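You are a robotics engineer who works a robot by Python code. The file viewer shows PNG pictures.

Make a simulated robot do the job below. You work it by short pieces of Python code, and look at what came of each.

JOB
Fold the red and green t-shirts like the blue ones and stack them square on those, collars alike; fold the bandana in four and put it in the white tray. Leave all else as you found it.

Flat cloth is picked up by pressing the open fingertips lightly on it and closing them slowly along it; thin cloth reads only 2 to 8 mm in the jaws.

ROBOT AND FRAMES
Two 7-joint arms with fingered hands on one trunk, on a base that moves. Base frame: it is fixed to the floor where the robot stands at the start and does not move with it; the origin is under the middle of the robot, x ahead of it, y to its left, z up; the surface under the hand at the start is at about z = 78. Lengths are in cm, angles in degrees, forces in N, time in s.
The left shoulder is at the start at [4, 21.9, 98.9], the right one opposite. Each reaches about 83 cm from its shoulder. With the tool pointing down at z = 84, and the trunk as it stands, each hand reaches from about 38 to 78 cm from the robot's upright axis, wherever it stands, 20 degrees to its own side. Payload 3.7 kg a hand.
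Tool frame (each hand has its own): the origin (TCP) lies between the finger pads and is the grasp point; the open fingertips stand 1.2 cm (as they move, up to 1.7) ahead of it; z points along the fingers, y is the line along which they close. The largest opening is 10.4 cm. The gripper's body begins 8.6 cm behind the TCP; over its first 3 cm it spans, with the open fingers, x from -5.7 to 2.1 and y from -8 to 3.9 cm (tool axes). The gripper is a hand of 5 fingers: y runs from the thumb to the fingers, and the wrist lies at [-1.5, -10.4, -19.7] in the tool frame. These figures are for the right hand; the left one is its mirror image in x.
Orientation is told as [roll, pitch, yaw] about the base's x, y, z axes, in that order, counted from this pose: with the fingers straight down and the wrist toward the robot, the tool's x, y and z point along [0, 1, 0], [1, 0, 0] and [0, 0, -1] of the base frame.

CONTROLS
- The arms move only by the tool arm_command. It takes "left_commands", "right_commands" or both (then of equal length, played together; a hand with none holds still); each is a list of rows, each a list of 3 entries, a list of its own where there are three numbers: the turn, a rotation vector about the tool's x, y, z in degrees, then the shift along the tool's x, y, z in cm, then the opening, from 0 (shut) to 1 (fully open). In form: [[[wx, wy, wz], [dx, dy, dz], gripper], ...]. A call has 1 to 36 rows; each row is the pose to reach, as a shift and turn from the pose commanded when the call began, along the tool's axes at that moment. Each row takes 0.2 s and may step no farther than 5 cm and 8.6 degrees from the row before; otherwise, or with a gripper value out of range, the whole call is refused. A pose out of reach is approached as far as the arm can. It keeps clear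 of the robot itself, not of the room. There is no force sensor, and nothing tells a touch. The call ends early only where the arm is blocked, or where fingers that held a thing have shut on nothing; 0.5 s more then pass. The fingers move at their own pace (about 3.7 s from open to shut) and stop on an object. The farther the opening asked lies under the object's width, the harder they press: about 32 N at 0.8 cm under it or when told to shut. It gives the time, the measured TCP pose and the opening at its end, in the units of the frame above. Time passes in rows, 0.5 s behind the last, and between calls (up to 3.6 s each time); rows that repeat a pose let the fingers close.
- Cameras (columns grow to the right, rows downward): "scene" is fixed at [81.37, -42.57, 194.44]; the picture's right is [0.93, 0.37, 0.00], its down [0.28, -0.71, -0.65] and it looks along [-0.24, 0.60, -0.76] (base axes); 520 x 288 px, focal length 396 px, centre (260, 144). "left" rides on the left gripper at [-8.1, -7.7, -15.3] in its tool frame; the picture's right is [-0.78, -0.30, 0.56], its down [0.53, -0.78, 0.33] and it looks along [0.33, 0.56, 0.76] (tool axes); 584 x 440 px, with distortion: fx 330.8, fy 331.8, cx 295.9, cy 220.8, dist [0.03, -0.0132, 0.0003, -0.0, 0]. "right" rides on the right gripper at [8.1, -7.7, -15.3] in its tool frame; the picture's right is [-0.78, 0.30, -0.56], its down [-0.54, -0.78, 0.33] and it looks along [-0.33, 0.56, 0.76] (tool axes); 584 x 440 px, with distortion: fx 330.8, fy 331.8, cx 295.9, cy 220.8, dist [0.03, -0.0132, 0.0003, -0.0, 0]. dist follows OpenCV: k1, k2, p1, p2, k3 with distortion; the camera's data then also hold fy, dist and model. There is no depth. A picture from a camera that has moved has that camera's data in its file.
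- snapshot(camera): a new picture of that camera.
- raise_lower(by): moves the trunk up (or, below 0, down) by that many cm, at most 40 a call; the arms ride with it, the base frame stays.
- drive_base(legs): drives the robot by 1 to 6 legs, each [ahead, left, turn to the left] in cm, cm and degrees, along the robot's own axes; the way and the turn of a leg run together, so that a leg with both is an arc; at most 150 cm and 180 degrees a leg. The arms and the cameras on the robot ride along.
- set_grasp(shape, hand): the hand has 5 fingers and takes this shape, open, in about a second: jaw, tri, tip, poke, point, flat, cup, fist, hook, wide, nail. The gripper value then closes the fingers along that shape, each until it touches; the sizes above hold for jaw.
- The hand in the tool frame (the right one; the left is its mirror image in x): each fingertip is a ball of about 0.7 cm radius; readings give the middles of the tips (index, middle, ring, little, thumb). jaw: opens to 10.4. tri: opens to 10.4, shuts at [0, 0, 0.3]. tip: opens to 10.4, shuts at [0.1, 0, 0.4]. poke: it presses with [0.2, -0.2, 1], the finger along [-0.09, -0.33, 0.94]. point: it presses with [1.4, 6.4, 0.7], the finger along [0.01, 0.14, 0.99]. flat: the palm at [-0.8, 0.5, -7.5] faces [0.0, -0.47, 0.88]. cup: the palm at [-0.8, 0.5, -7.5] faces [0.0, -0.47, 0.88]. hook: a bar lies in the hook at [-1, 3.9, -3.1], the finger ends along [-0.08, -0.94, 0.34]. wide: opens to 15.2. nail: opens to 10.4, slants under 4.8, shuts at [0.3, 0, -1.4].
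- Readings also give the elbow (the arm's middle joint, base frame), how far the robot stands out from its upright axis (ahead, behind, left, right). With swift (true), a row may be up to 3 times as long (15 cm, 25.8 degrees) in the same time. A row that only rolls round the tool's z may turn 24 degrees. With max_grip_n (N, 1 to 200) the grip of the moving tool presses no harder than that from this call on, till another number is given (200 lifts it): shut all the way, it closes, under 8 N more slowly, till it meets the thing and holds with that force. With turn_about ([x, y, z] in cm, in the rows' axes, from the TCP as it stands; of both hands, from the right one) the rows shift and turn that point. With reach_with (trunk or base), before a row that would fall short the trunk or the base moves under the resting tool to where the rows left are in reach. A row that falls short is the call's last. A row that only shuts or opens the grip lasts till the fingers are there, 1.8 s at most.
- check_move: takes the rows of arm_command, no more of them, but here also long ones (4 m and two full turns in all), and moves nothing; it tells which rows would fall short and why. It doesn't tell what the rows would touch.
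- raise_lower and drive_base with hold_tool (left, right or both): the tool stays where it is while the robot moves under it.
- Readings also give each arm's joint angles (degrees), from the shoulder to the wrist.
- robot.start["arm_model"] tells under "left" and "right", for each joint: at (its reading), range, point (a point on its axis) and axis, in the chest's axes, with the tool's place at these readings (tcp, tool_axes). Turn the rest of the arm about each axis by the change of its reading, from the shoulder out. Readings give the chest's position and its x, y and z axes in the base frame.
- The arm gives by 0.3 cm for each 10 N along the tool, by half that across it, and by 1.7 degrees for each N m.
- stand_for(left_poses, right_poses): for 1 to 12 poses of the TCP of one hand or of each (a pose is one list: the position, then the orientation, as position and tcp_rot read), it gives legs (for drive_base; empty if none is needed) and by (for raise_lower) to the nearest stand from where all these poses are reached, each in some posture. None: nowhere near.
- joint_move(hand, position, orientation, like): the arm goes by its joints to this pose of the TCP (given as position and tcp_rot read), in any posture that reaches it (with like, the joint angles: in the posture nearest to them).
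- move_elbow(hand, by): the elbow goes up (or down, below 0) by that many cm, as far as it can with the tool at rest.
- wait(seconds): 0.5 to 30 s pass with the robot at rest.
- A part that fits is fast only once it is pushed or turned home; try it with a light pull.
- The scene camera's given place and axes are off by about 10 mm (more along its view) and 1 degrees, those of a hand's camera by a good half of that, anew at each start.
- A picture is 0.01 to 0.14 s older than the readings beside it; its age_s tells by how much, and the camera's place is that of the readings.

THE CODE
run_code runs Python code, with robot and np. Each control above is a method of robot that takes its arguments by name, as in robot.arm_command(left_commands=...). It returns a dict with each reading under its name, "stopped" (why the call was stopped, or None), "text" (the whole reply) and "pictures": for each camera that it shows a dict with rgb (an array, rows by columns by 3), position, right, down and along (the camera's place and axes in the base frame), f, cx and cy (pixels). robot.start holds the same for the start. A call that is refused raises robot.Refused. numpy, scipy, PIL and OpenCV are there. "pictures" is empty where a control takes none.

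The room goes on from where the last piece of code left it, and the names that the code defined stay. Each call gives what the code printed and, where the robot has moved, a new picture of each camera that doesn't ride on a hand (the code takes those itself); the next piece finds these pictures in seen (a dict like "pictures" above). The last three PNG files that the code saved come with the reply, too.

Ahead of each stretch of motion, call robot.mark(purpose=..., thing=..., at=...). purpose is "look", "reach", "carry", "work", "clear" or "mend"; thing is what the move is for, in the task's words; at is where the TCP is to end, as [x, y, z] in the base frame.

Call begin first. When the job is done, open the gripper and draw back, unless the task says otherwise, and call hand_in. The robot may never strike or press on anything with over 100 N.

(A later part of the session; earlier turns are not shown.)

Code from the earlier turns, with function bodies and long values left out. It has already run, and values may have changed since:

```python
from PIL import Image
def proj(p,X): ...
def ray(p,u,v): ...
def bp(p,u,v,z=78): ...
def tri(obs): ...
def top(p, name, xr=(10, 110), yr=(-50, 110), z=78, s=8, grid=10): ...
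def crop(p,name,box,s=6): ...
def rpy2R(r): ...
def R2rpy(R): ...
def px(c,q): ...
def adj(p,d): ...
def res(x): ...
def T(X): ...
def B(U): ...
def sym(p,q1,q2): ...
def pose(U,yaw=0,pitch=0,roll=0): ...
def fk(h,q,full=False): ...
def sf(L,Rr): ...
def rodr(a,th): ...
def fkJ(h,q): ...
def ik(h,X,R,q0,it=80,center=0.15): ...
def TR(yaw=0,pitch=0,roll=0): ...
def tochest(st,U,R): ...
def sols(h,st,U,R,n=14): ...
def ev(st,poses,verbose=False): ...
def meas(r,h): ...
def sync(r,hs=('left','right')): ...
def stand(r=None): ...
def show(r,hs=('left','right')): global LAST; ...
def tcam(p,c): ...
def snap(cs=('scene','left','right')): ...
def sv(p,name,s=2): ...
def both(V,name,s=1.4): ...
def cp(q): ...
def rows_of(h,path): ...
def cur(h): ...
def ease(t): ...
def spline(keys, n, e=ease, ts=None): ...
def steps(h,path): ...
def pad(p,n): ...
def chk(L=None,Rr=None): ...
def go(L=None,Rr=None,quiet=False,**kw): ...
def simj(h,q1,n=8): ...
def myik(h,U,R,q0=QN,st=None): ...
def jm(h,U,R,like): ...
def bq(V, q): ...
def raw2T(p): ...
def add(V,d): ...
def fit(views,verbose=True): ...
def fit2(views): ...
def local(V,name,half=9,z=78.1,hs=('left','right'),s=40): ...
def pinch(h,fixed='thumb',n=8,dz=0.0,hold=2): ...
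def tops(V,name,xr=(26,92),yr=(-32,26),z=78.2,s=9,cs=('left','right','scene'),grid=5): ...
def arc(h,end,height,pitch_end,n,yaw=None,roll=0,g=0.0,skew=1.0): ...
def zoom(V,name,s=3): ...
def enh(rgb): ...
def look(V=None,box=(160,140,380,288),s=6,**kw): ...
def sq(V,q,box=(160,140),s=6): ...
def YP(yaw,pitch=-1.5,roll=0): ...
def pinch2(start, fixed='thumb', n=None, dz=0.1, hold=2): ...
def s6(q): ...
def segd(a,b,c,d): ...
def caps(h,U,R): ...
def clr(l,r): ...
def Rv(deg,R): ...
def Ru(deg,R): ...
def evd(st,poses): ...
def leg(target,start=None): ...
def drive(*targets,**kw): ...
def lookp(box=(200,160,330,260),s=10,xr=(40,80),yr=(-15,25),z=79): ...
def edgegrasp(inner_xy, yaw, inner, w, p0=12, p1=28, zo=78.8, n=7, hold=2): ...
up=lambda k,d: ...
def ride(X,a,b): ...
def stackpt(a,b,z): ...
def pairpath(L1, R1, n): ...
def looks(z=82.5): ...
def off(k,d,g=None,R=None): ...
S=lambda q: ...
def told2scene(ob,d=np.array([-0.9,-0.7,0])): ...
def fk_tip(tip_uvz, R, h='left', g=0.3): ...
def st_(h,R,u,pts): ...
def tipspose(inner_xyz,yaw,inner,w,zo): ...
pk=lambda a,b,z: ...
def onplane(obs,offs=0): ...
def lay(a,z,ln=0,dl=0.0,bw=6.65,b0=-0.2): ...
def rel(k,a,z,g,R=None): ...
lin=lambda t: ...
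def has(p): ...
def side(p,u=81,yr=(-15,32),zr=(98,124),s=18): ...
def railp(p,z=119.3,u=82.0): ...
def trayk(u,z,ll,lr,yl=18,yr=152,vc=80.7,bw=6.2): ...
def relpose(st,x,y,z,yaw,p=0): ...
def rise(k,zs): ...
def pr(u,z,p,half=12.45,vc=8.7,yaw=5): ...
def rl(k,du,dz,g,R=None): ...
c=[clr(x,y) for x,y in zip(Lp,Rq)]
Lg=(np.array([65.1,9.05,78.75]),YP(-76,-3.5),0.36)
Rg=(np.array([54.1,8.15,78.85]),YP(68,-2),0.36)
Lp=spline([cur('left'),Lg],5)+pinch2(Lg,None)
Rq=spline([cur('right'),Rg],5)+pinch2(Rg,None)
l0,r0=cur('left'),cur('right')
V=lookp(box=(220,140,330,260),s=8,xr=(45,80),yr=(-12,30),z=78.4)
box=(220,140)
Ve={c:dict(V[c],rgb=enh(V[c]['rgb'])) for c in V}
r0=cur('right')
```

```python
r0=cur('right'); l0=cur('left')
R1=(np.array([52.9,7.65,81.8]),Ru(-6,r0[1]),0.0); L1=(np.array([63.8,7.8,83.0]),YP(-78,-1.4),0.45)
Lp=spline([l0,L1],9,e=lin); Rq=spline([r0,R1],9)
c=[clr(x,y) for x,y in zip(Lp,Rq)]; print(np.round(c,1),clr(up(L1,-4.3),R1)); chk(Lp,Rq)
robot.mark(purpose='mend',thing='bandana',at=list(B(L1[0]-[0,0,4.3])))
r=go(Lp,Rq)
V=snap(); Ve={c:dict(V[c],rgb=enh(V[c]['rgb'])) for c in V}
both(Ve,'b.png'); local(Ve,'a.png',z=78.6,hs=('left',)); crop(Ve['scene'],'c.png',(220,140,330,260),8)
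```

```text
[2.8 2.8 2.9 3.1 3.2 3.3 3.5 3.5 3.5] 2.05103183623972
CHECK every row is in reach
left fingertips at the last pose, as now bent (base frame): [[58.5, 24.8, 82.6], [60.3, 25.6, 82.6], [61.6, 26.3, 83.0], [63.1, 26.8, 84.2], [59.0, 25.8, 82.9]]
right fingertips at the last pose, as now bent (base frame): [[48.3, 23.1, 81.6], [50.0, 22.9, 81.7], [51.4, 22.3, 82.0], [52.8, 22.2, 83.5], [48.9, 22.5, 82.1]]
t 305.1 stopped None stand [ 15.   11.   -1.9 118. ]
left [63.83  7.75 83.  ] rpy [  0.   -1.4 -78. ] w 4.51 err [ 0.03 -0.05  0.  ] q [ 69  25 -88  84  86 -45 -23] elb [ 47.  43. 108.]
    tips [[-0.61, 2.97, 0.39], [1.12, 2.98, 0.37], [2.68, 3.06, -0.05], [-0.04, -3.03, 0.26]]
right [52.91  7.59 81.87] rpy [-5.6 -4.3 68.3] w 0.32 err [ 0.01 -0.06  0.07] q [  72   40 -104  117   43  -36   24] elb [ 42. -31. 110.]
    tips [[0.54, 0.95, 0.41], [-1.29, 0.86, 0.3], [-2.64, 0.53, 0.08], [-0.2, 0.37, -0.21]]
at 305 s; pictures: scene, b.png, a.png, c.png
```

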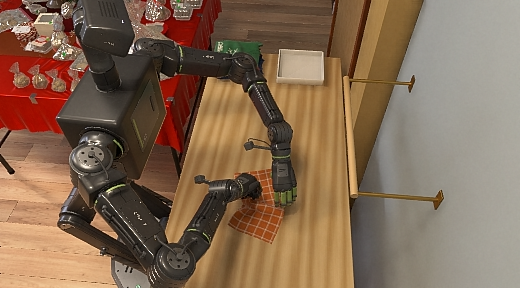

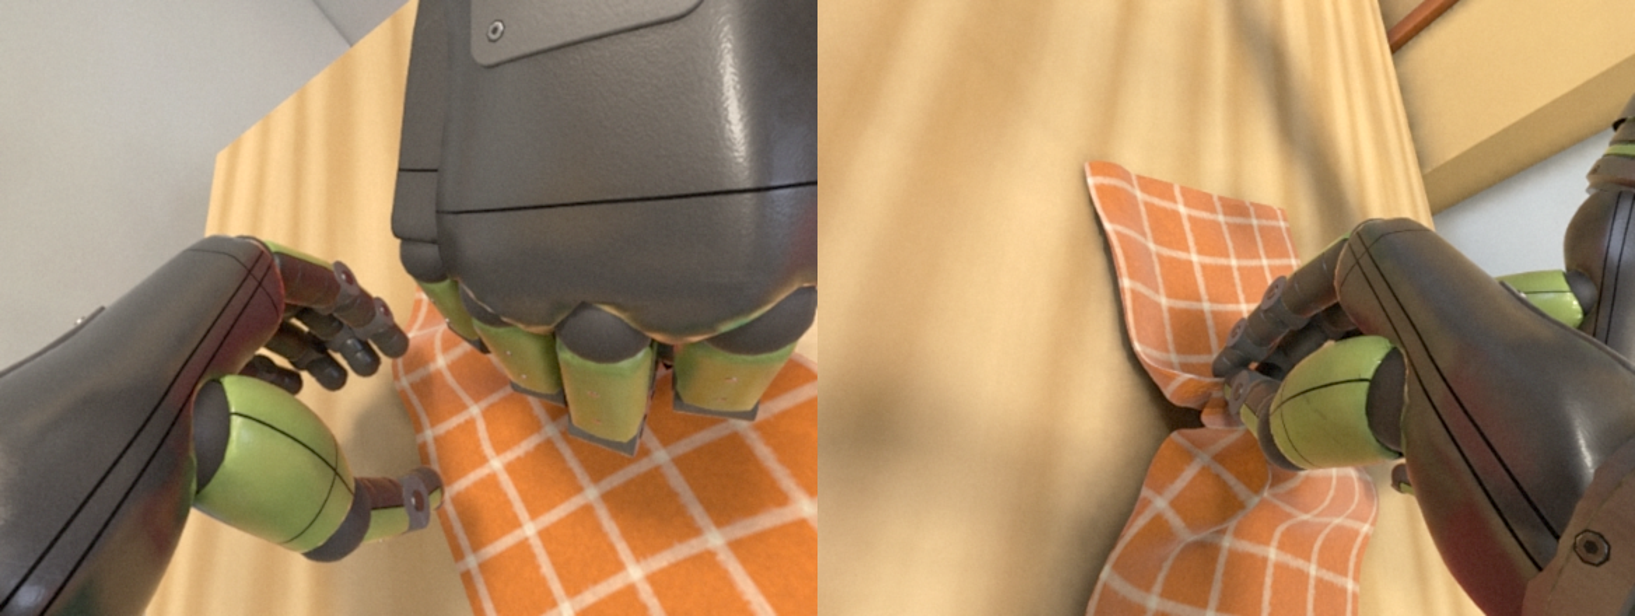

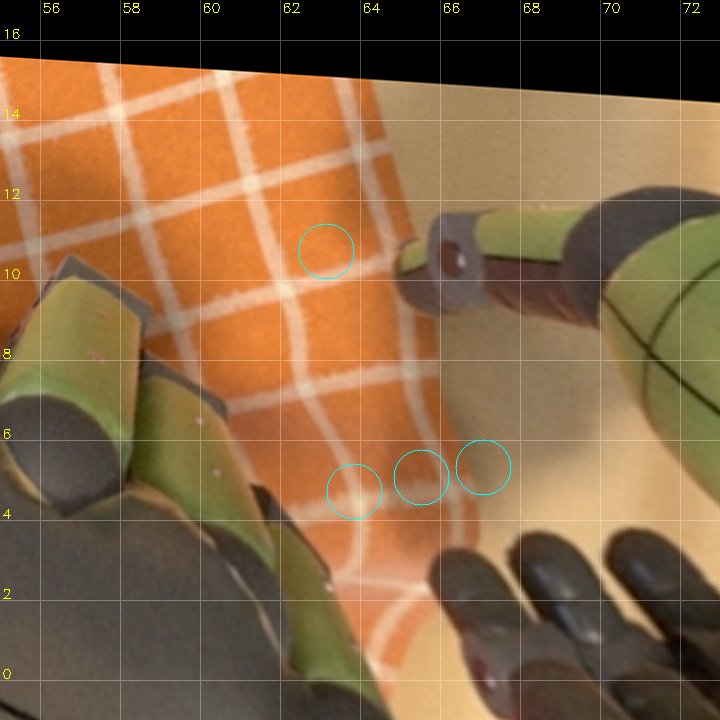

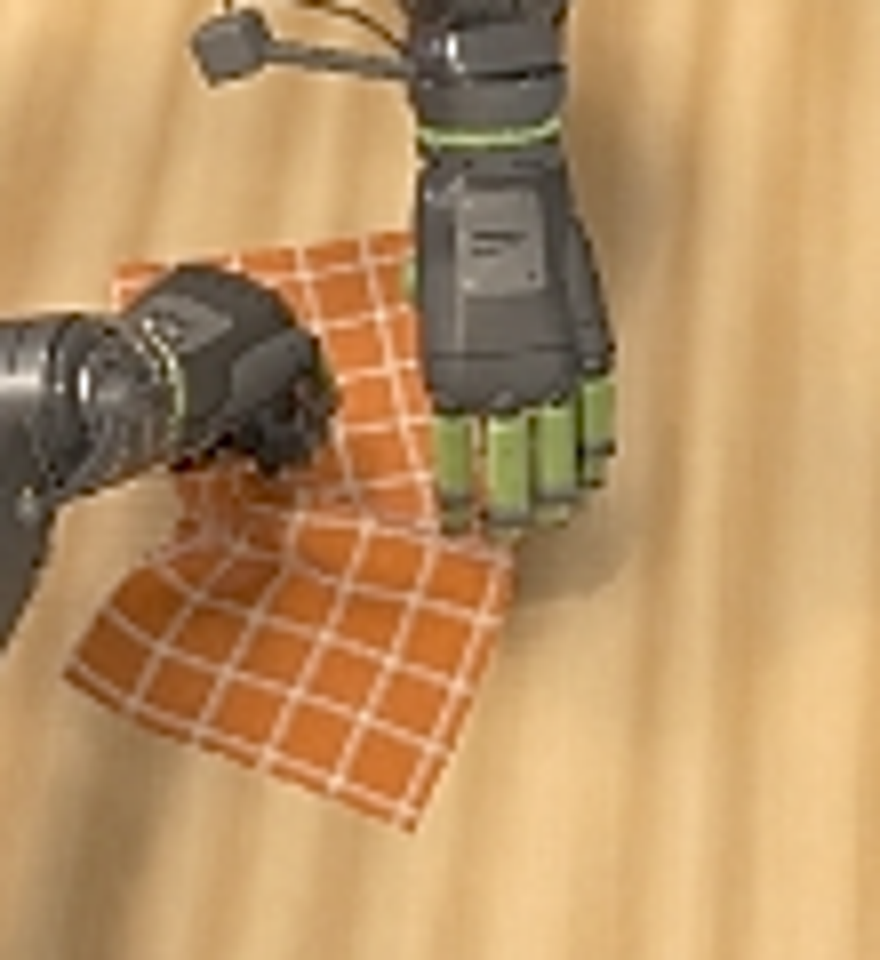

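```python
Lg=(np.array([63.7,7.45,78.7]),YP(-78,-1.2),0.45)
pp=pinch2(Lg,None,n=10,dz=0.05)
Lp=spline([cur('left'),Lg],5)+pp[:5]
r=go(Lp)
V=snap(); Ve={c:dict(V[c],rgb=enh(V[c]['rgb'])) for c in V}
both(Ve,'b.png'); zoom(Ve,'a.png')
```

```text
t 310.2 stopped None stand [ 14.9  11.   -1.9 118. ]
left [63.72  7.36 78.89] rpy [  0.2  -1.4 -78.1] w 1.89 err [ 0.02 -0.09  0.17] q [ 65  23 -88  79  84 -42 -26] elb [ 47.  42. 105.]
    tips [[-0.55, 1.44, 0.23], [1.07, 1.67, 0.28], [2.67, 1.54, -0.03], [-0.08, -0.81, 0.1]]
at 310 s; pictures: scene, b.png, a.png
```

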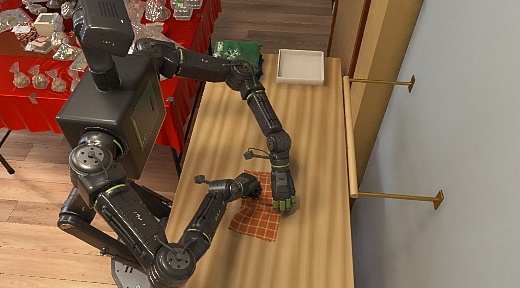

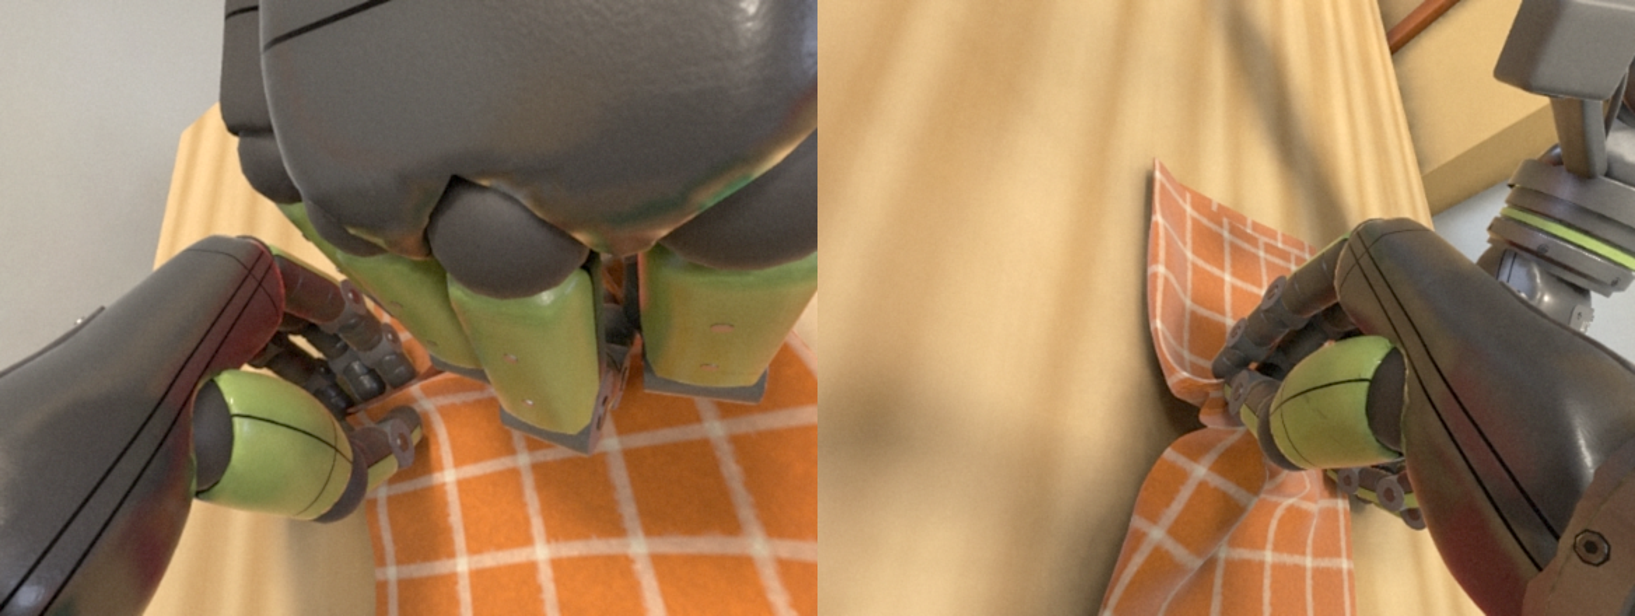

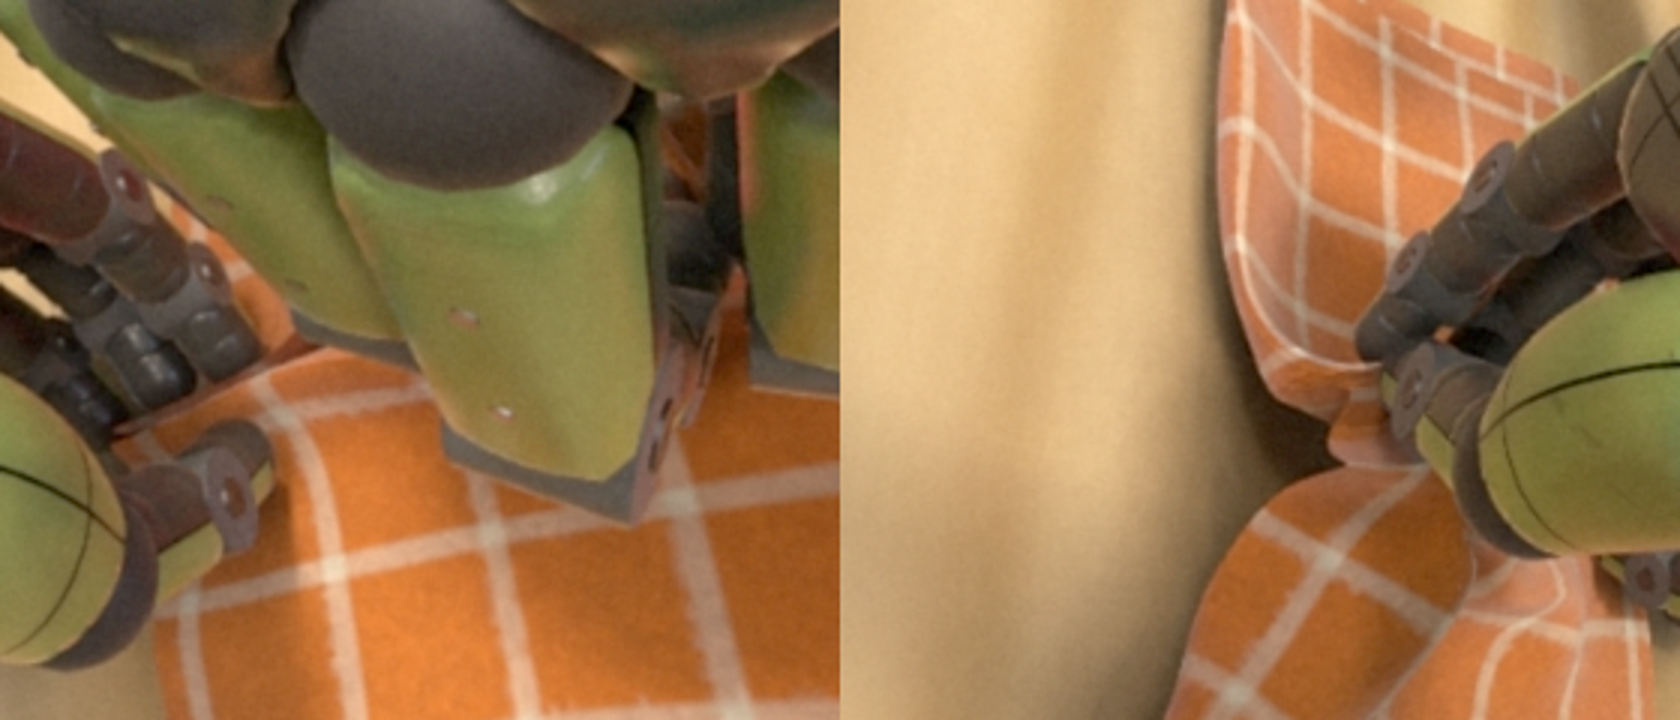

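```python
tops(Ve,'a.png',xr=(45,72),yr=(-12,28),z=78.3,s=20)
crop(Ve['scene'],'c.png',(220,160,310,250),11); crop(Ve['right'],'b.png',(215,95,395,275),6)
```

```text
at 310 s; pictures: a.png, c.png, b.png
```

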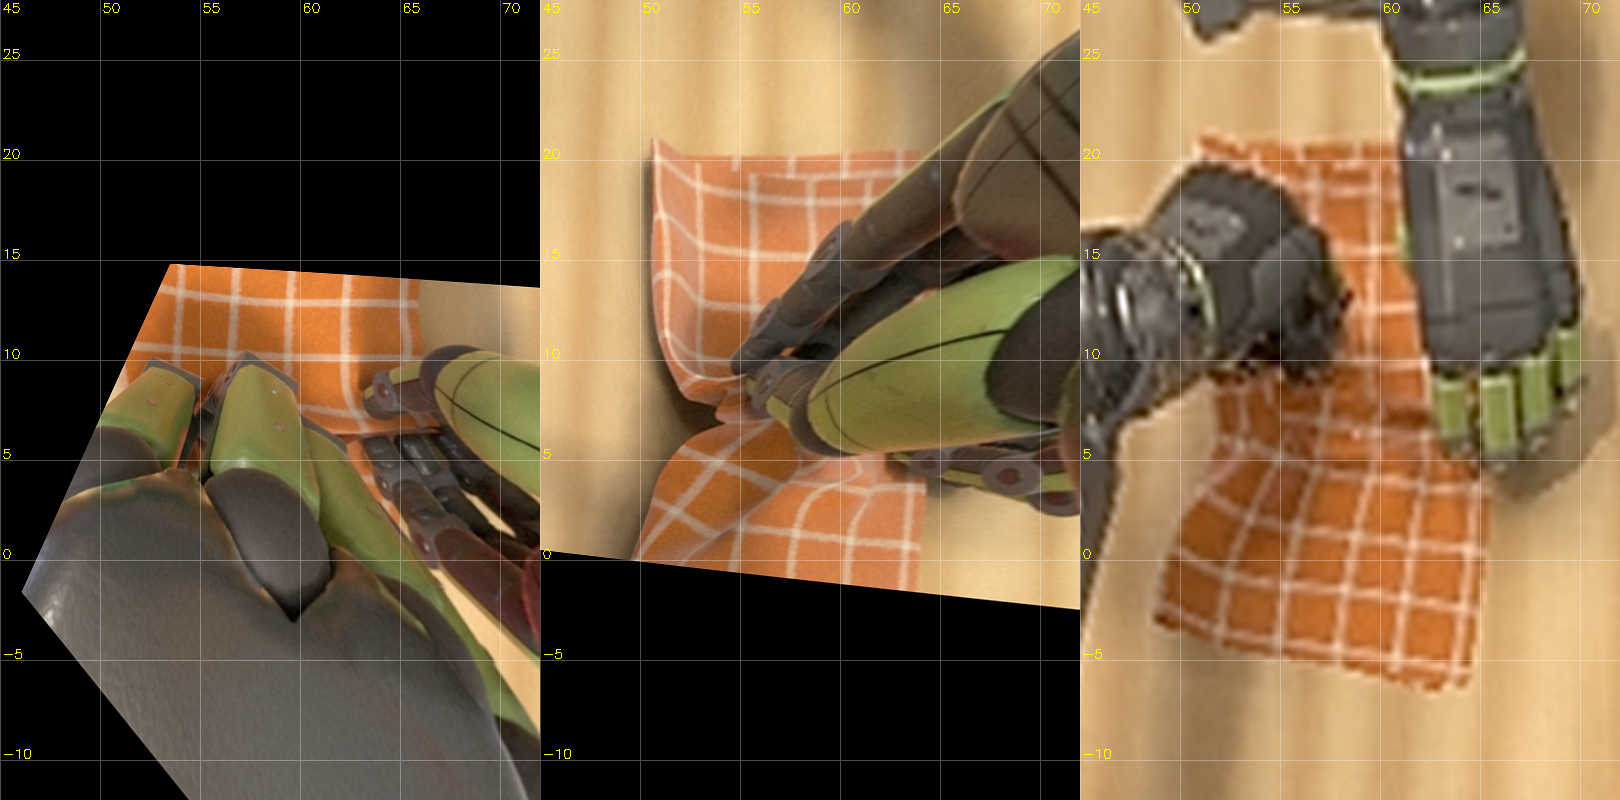

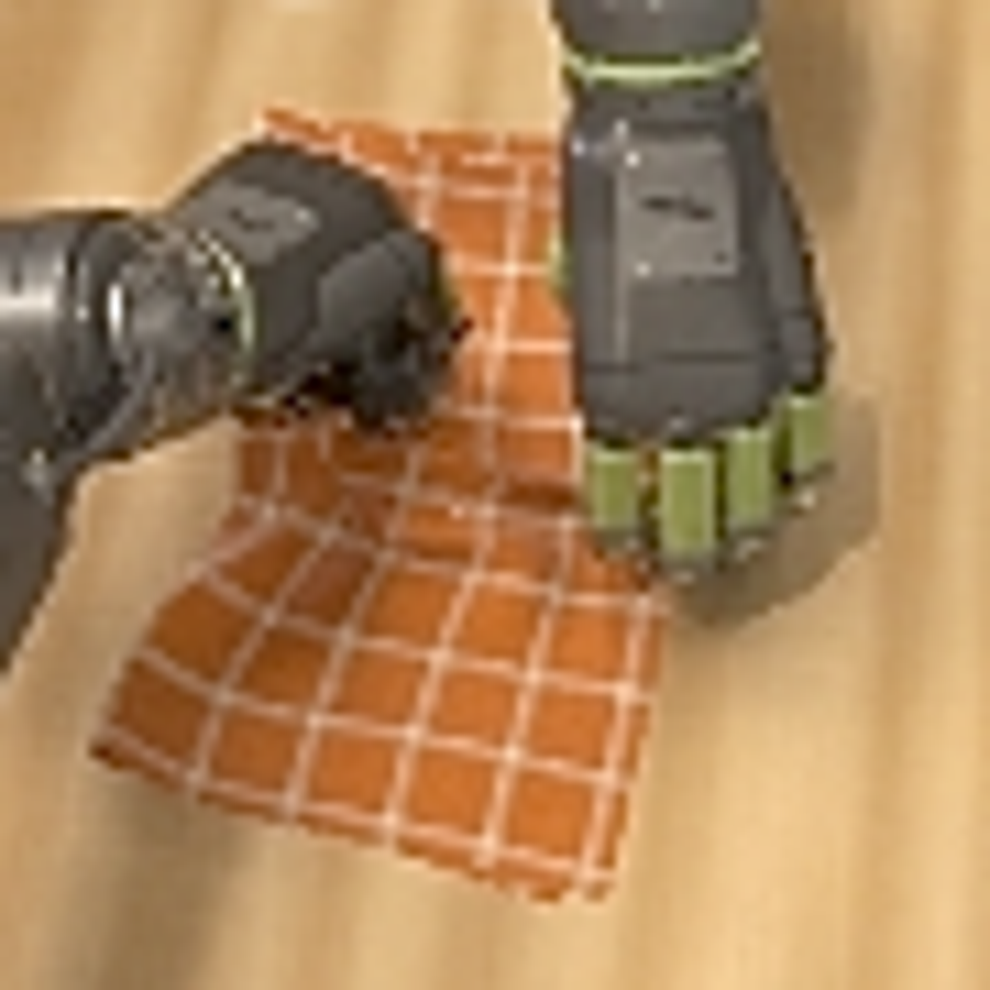

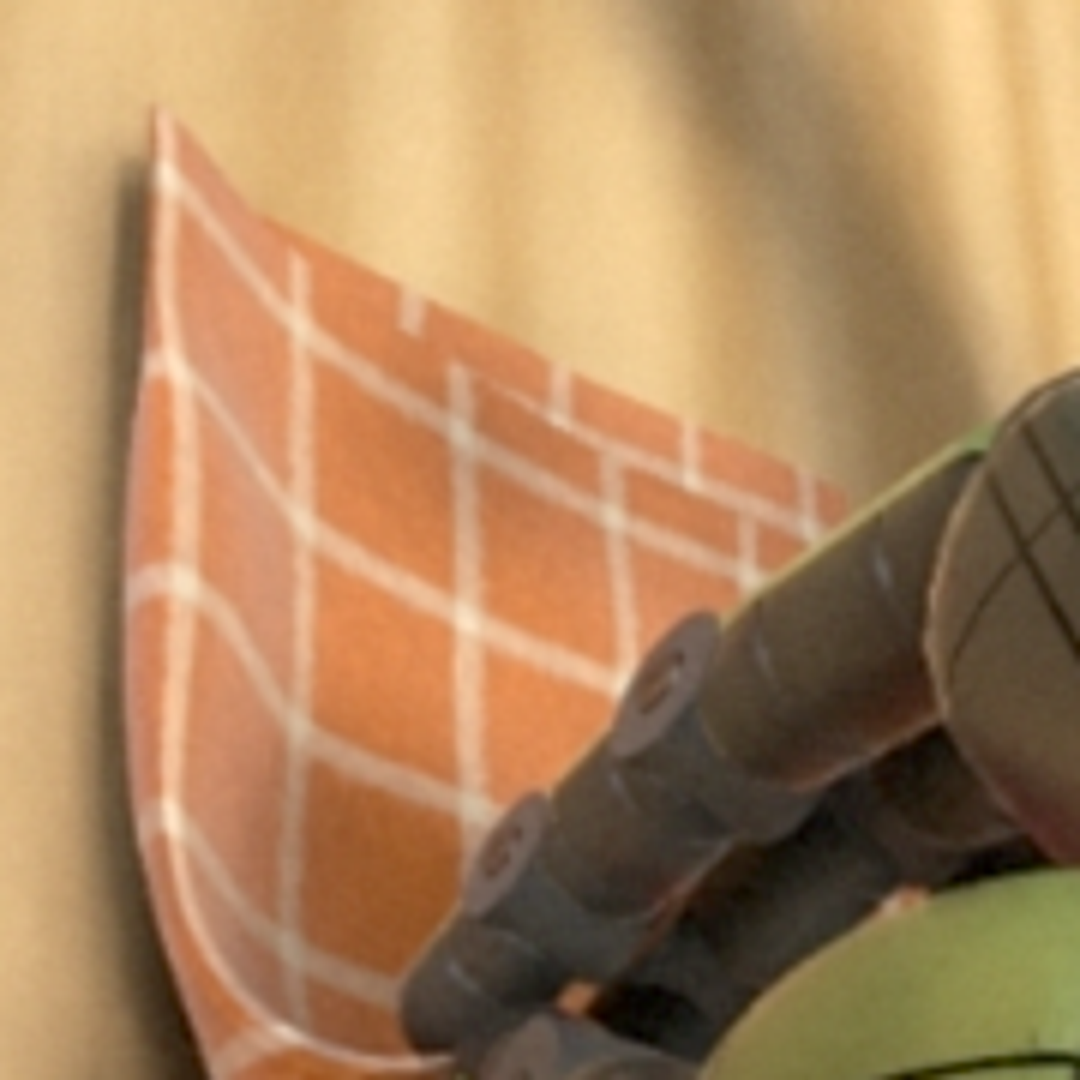

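```python
r=go(pp[5:])
l0,r0=cur('left'),cur('right')
L1=(np.array([64.0,8.0,85.5]),YP(-76,-1),0.0); R1=(np.array([53.0,7.6,85.8]),YP(68,-1),0.0)
robot.mark(purpose='work',thing='bandana',at=list(B(L1[0]+[0,0,12])))
r=go(spline([l0,L1],7),spline([r0,R1],7))
V=lookp(box=(220,140,330,260),s=8,xr=(45,80),yr=(-12,30),z=78.4)
```

```text
t 312.4 stopped None stand [ 14.9  11.   -1.9 118. ]
left [63.6   7.87 78.97] rpy [  0.2  -1.5 -78. ] w 0.77 err [ 0.01 -0.12  0.22] q [ 65  24 -88  80  84 -42 -26] elb [ 47.  43. 105.]
    tips [[-0.99, 1.18, 0.37], [0.96, 1.38, 0.29], [2.72, 0.81, 0.03], [-0.3, -0.17, 0.02]]
t 314.3 stopped None stand [ 15.   11.   -1.9 118.1]
left [63.99  8.03 85.48] rpy [ -0.   -1.1 -76.1] w 0.51 err [-0.01  0.03 -0.02] q [ 72  26 -87  87  84 -47 -18] elb [ 48.  44. 109.]
    tips [[-0.61, 1.34, 0.52], [1.22, 1.27, 0.22], [2.7, 0.5, 0.02], [-0.21, -0.14, 0.04]]
right [52.96  7.52 85.83] rpy [ 0.  -1.  67.9] w 0.32 err [-0.04 -0.08  0.03] q [  83   38 -107  117   63  -37   18] elb [ 43. -30. 114.]
    tips [[0.5, 0.93, 0.26], [-1.29, 0.86, 0.3], [-2.64, 0.53, 0.08], [-0.2, 0.37, -0.21]]
at 314 s; pictures: scene, b.png, a.png, c.png
```

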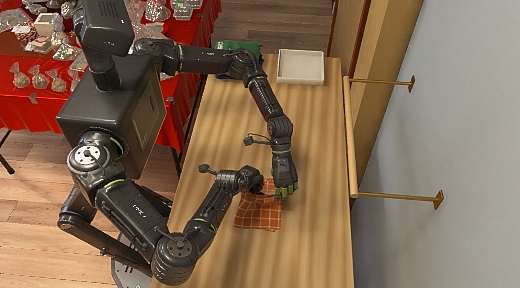

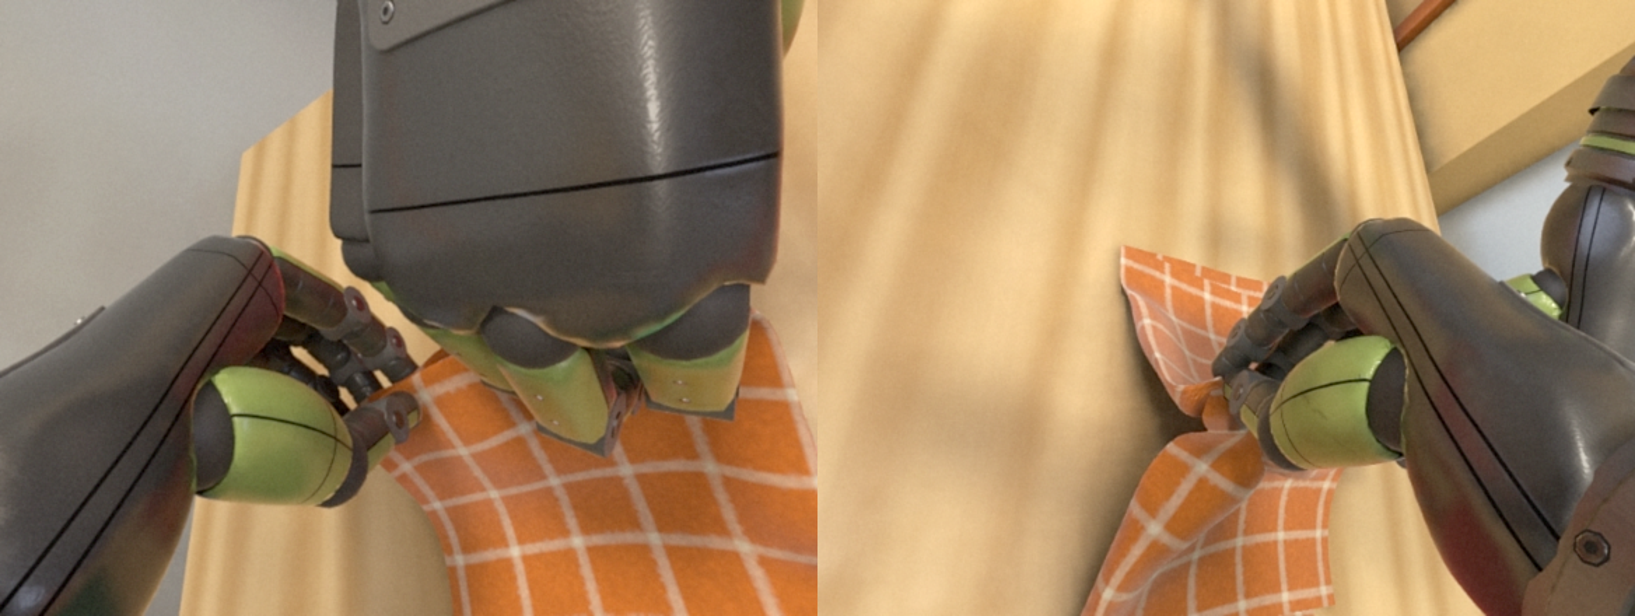

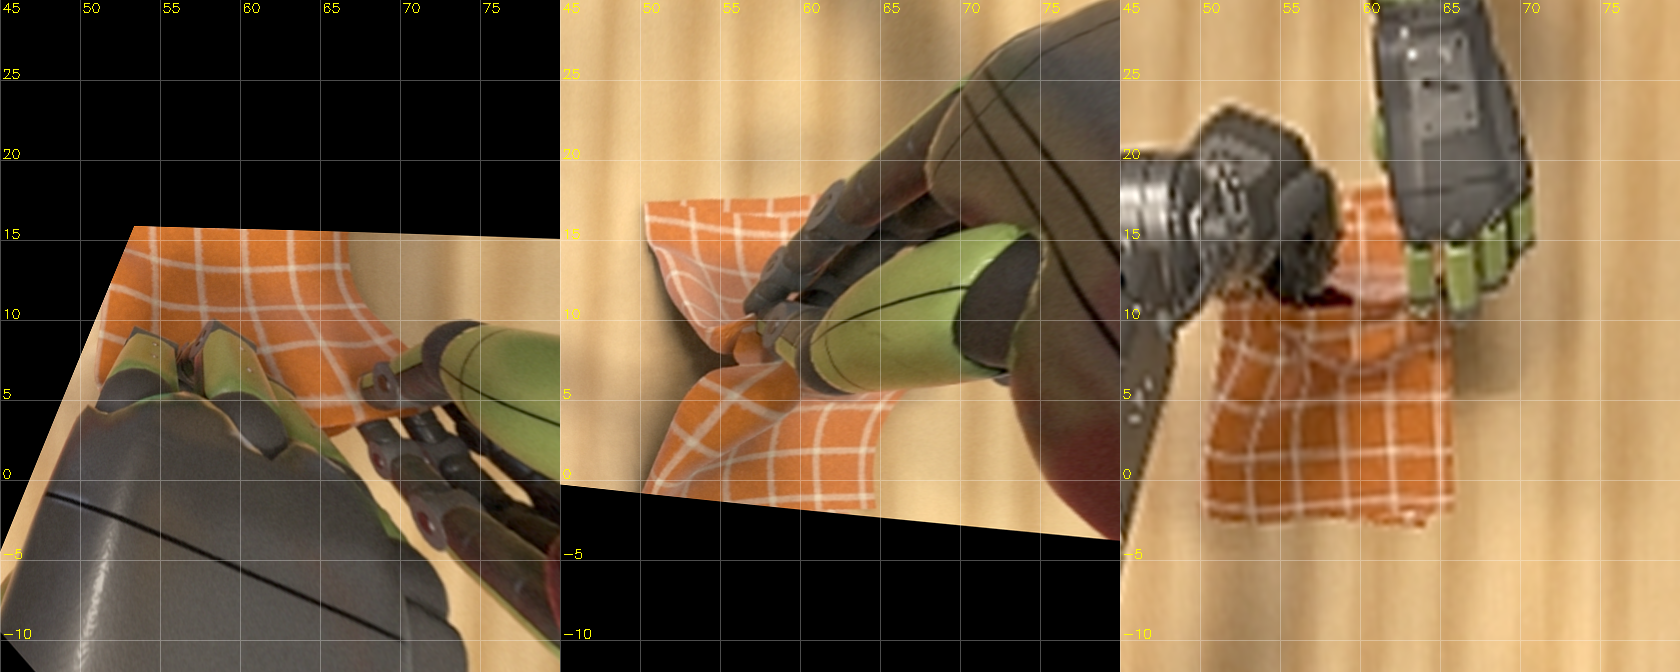

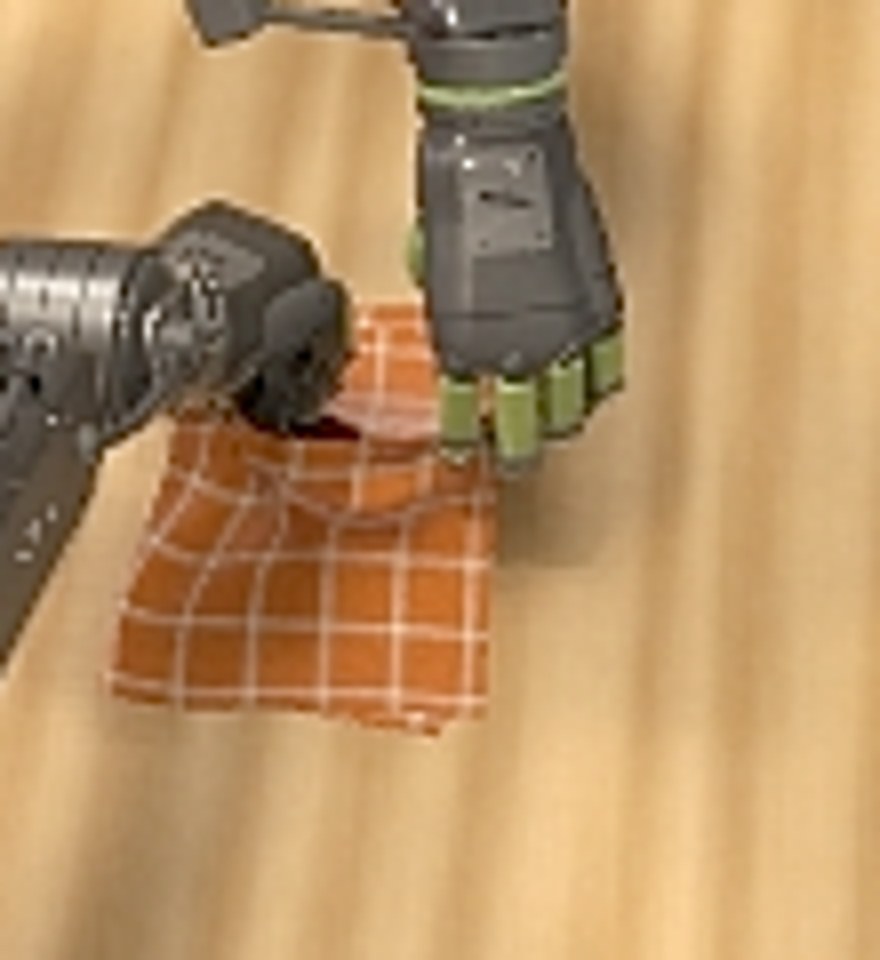

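```python
def tk(u,z,ll,lr,rv=(8,8),yl=14,yr=152,vc=80.3,bw=5.65):
    return (np.array([u,vc+bw,z]),Rv(rv[0],Ru(ll,YP(yl,0))),0.0),(np.array([u,vc-bw,z]),Rv(rv[1],Ru(lr,YP(yr,0))),0.0)
def evk(st,ks): return ev(st,[(h,*k[i][:2]) for k in ks for i,h in enumerate(('left','right'))])
for st in [(23,28,46,118),(24,28,44,118),(24,28.5,47,118)]:
  for ll,lr,rv,yl,yr in [(-20,-35,(8,8),14,152),(-25,-35,(10,10),14,150),(-25,-38,(12,8),10,148),(-30,-35,(14,12),8,148)]:
    ks=[tk(77,95,ll,lr,rv,yl,yr),tk(75.5,91,ll,lr,rv,yl,yr),tk(70,86,ll,lr+3,rv,yl,yr),tk(64.5,81,ll,lr+8,rv,yl,yr)]
    print(st,(ll,lr,rv,yl,yr),evk(st,ks),[round(clr(*k),1) for k in (ks[0],ks[-1])])
```

```text
(23, 28, 46, 118) (-20, -35, (8, 8), 14, 152) [-3, -1, -8, 10, 29, 19, 38, 18] [np.float64(1.1), np.float64(2.3)]
(23, 28, 46, 118) (-25, -35, (10, 10), 14, 150) [-3, 19, -1, 21, 31, 23, 39, 21] [np.float64(2.0), np.float64(2.5)]
(23, 28, 46, 118) (-25, -38, (12, 8), 10, 148) [-5, 20, -1, 21, 30, 22, 38, 20] [np.float64(2.0), np.float64(2.1)]
(23, 28, 46, 118) (-30, -35, (14, 12), 8, 148) [-1, 24, 5, 25, 29, 26, 46, 24] [np.float64(2.3), np.float64(2.4)]
(24, 28, 44, 118) (-20, -35, (8, 8), 14, 152) [5, -1, 18, 5, 36, 15, 43, 14] [np.float64(1.1), np.float64(2.3)]
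(24, 28, 44, 118) (-25, -35, (10, 10), 14, 150) [23, 14, 26, 17, 37, 19, 45, 17] [np.float64(2.0), np.float64(2.5)]
(24, 28, 44, 118) (-25, -38, (12, 8), 10, 148) [22, 15, 26, 17, 37, 18, 44, 17] [np.float64(2.0), np.float64(2.1)]
(24, 28, 44, 118) (-30, -35, (14, 12), 8, 148) [25, 20, 26, 21, 36, 22, 52, 20] [np.float64(2.3), np.float64(2.4)]
(24, 28.5, 47, 118) (-20, -35, (8, 8), 14, 152) [-2, 21, -1, 23, 31, 24, 39, 22] [np.float64(1.1), np.float64(2.3)]
(24, 28.5, 47, 118) (-25, -35, (10, 10), 14, 150) [5, 26, 16, 26, 32, 27, 40, 25] [np.float64(2.0), np.float64(2.5)]
(24, 28.5, 47, 118) (-25, -38, (12, 8), 10, 148) [5, 26, 14, 26, 32, 26, 39, 24] [np.float64(2.0), np.float64(2.1)]
(24, 28.5, 47, 118) (-30, -35, (14, 12), 8, 148) [14, 29, 19, 29, 31, 29, 47, 27] [np.float64(2.3), np.float64(2.4)]
at 314 s; pictures: none, as the robot has not moved
```

```python
l0,r0=cur('left'),cur('right')
def pair(c,ang,half,yl,yr):
    d=half*np.array([np.cos(np.radians(ang)),np.sin(np.radians(ang)),0]); c=np.array(c,float)
    return (c+d,YP(yl,0),0.0),(c-d,YP(yr,0),0.0)
ks=[pair((58.8,7.9,91.5),4,5.62,-74,69),pair((61,8.4,95.5),16,5.65,-62,80),pair((64,9,97.5),31,5.65,-47,94),pair((66,9.2,98),43,5.65,-35,105)]
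Lp=spline([l0]+[k[0] for k in ks],18); Rq=spline([r0]+[k[1] for k in ks],18)
c=[clr(x,y) for x,y in zip(Lp,Rq)]; print(np.round(c,1),np.round([np.linalg.norm(x[0]-y[0]) for x,y in zip(Lp,Rq)],2)); chk(Lp,Rq); assert min(c)>1.5
r=go(Lp,Rq)
V=snap(); Ve={c:dict(V[c],rgb=enh(V[c]['rgb'])) for c in V}
both(Ve,'b.png'); crop(Ve['scene'],'c.png',(220,110,340,230),8)
```

```text
[2.6 2.6 2.6 2.7 2.8 2.9 3.  3.  3.  3.  3.  3.  3.  2.9 2.9 2.9 2.9 2.9] [11.01 11.02 11.05 11.09 11.16 11.25 11.32 11.37 11.4  11.42 11.41 11.39 11.36 11.33 11.32 11.31 11.31 11.3 ]
CHECK every row is in reach
left fingertips at the last pose, as now bent (base frame): [[64.6, 30.8, 97.5], [65.1, 32.8, 97.6], [65.0, 34.5, 98.0], [65.8, 35.9, 99.2], [63.5, 31.9, 97.9]]
right fingertips at the last pose, as now bent (base frame): [[57.0, 22.9, 97.8], [58.5, 23.9, 97.8], [59.9, 24.2, 98.0], [61.2, 25.1, 99.3], [57.8, 22.9, 98.3]]
t 321.0 stopped None stand [ 15.   11.   -1.9 118.2]
left [70.14 13.07 98.  ] rpy [  0.2   0.  -34.9] w 0.38 err [0.01 0.02 0.  ] q [ 86  30 -86  95  66 -62  36] elb [ 48.  46. 117.]
    tips [[-0.91, 1.31, 0.52], [1.04, 1.18, 0.43], [2.74, 0.52, 0.06], [-0.36, -0.12, 0.12]]
right [61.87  5.3  98.04] rpy [ -0.2   0.1 105. ] w 0.29 err [ 0.   -0.04  0.04] q [ 89  30 -89  84 120 -69 -59] elb [ 46. -26. 118.]
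    tips [[0.62, 0.82, 0.31], [-1.33, 0.98, 0.38], [-2.64, 0.53, 0.08], [-0.34, 0.4, -0.21]]
at 321 s; pictures: scene, b.png, c.png
```

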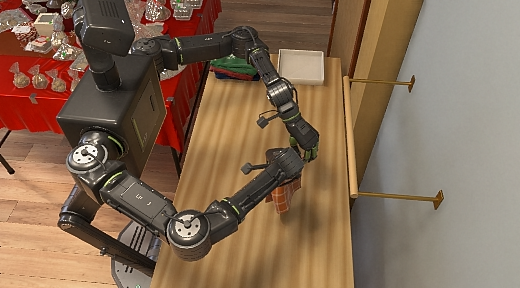

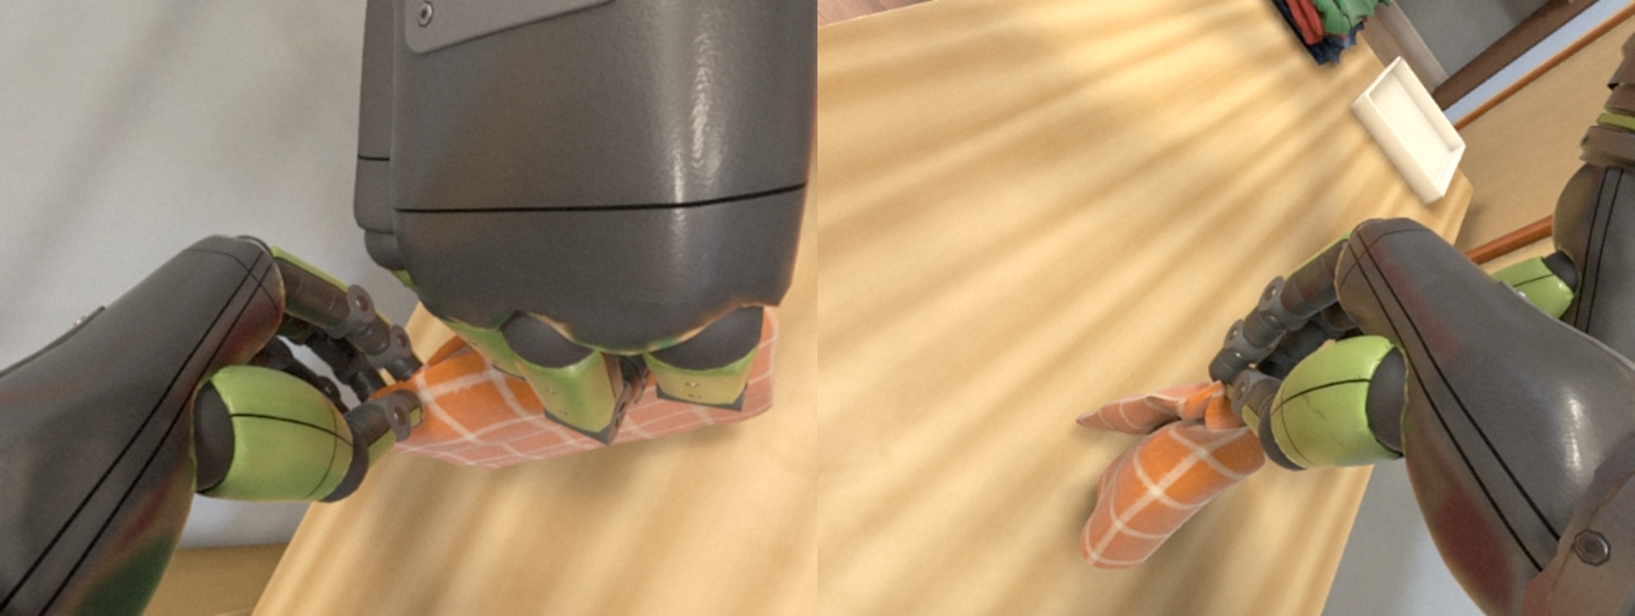

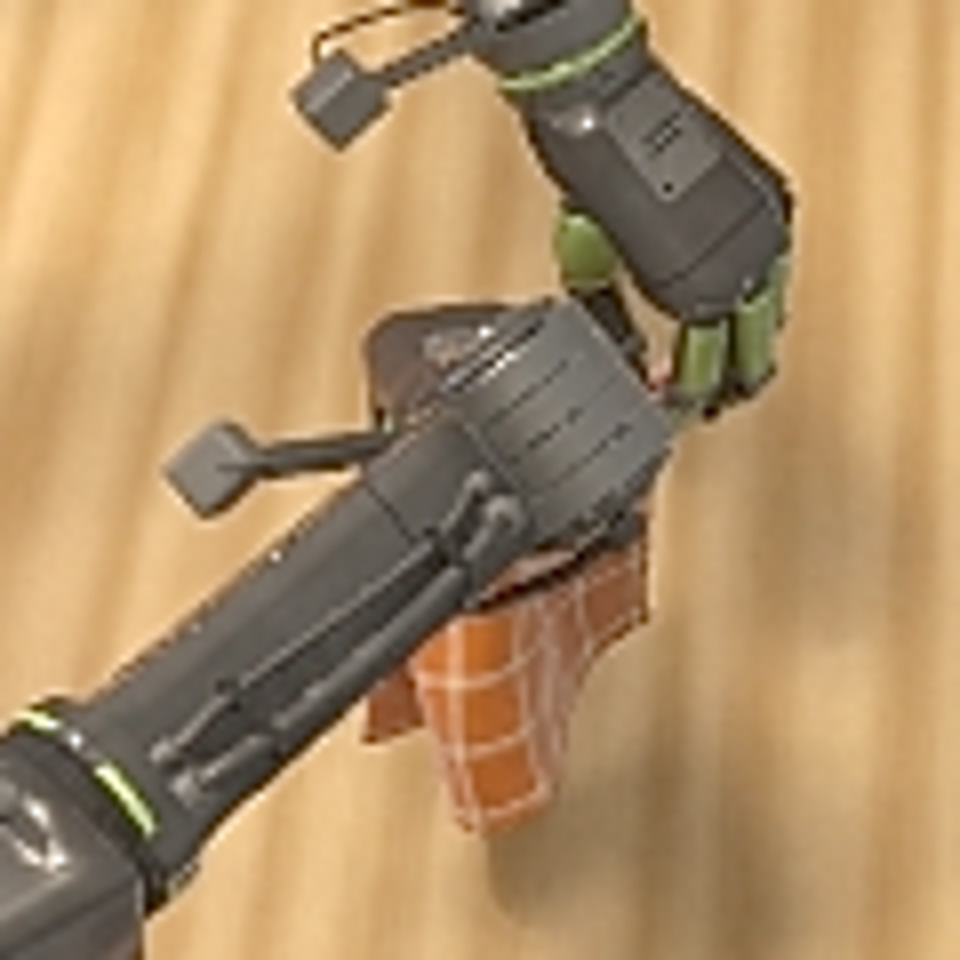

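```python
TS=(23.8,28.2,45)
robot.mark(purpose='carry',thing='bandana',at=list(B([64.5,86,81])))
r=drive(TS)
V=snap(); Ve={c:dict(V[c],rgb=enh(V[c]['rgb'])) for c in V}
both(Ve,'b.png'); crop(Ve['scene'],'c.png',(150,0,370,160),6)
for ll,lr,rv,yl,yr in [(-25,-35,(10,10),14,150),(-28,-35,(12,11),10,149)]:
    ks=[tk(76,95,ll,lr,rv,yl,yr),tk(75,91,ll,lr,rv,yl,yr),tk(70,86,ll,lr+3,rv,yl,yr),tk(64.5,81,ll,lr+8,rv,yl,yr)]
    print(evk(stand(),ks))
```

```text
[[15.4 13.1 46.9]]
t 324.0 stopped None stand [ 24.2  28.7  45.2 118.1]
left [60.28 70.37 97.97] rpy [ 0.2  0.  12.2] w 0.38 err [-9.85 57.32 -0.03] q [ 86  30 -86  94  66 -62  36] elb [ 21.  77. 117.]
    tips [[-0.91, 1.31, 0.52], [1.04, 1.18, 0.43], [2.74, 0.52, 0.06], [-0.33, -0.11, -0.03]]
right [60.31 59.12 98.02] rpy [ -0.1   0.1 152. ] w 0.26 err [-1.55 53.78  0.02] q [ 89  30 -89  84 120 -69 -59] elb [ 72.  26. 118.]
    tips [[0.63, 0.75, 0.32], [-1.11, 1.2, 0.52], [-2.64, 0.53, 0.08], [-0.3, 0.63, -0.28]]
[27, 24, 27, 24, 36, 24, 44, 22]
[27, 25, 27, 25, 36, 25, 50, 23]
at 324 s; pictures: scene, b.png, c.png
```

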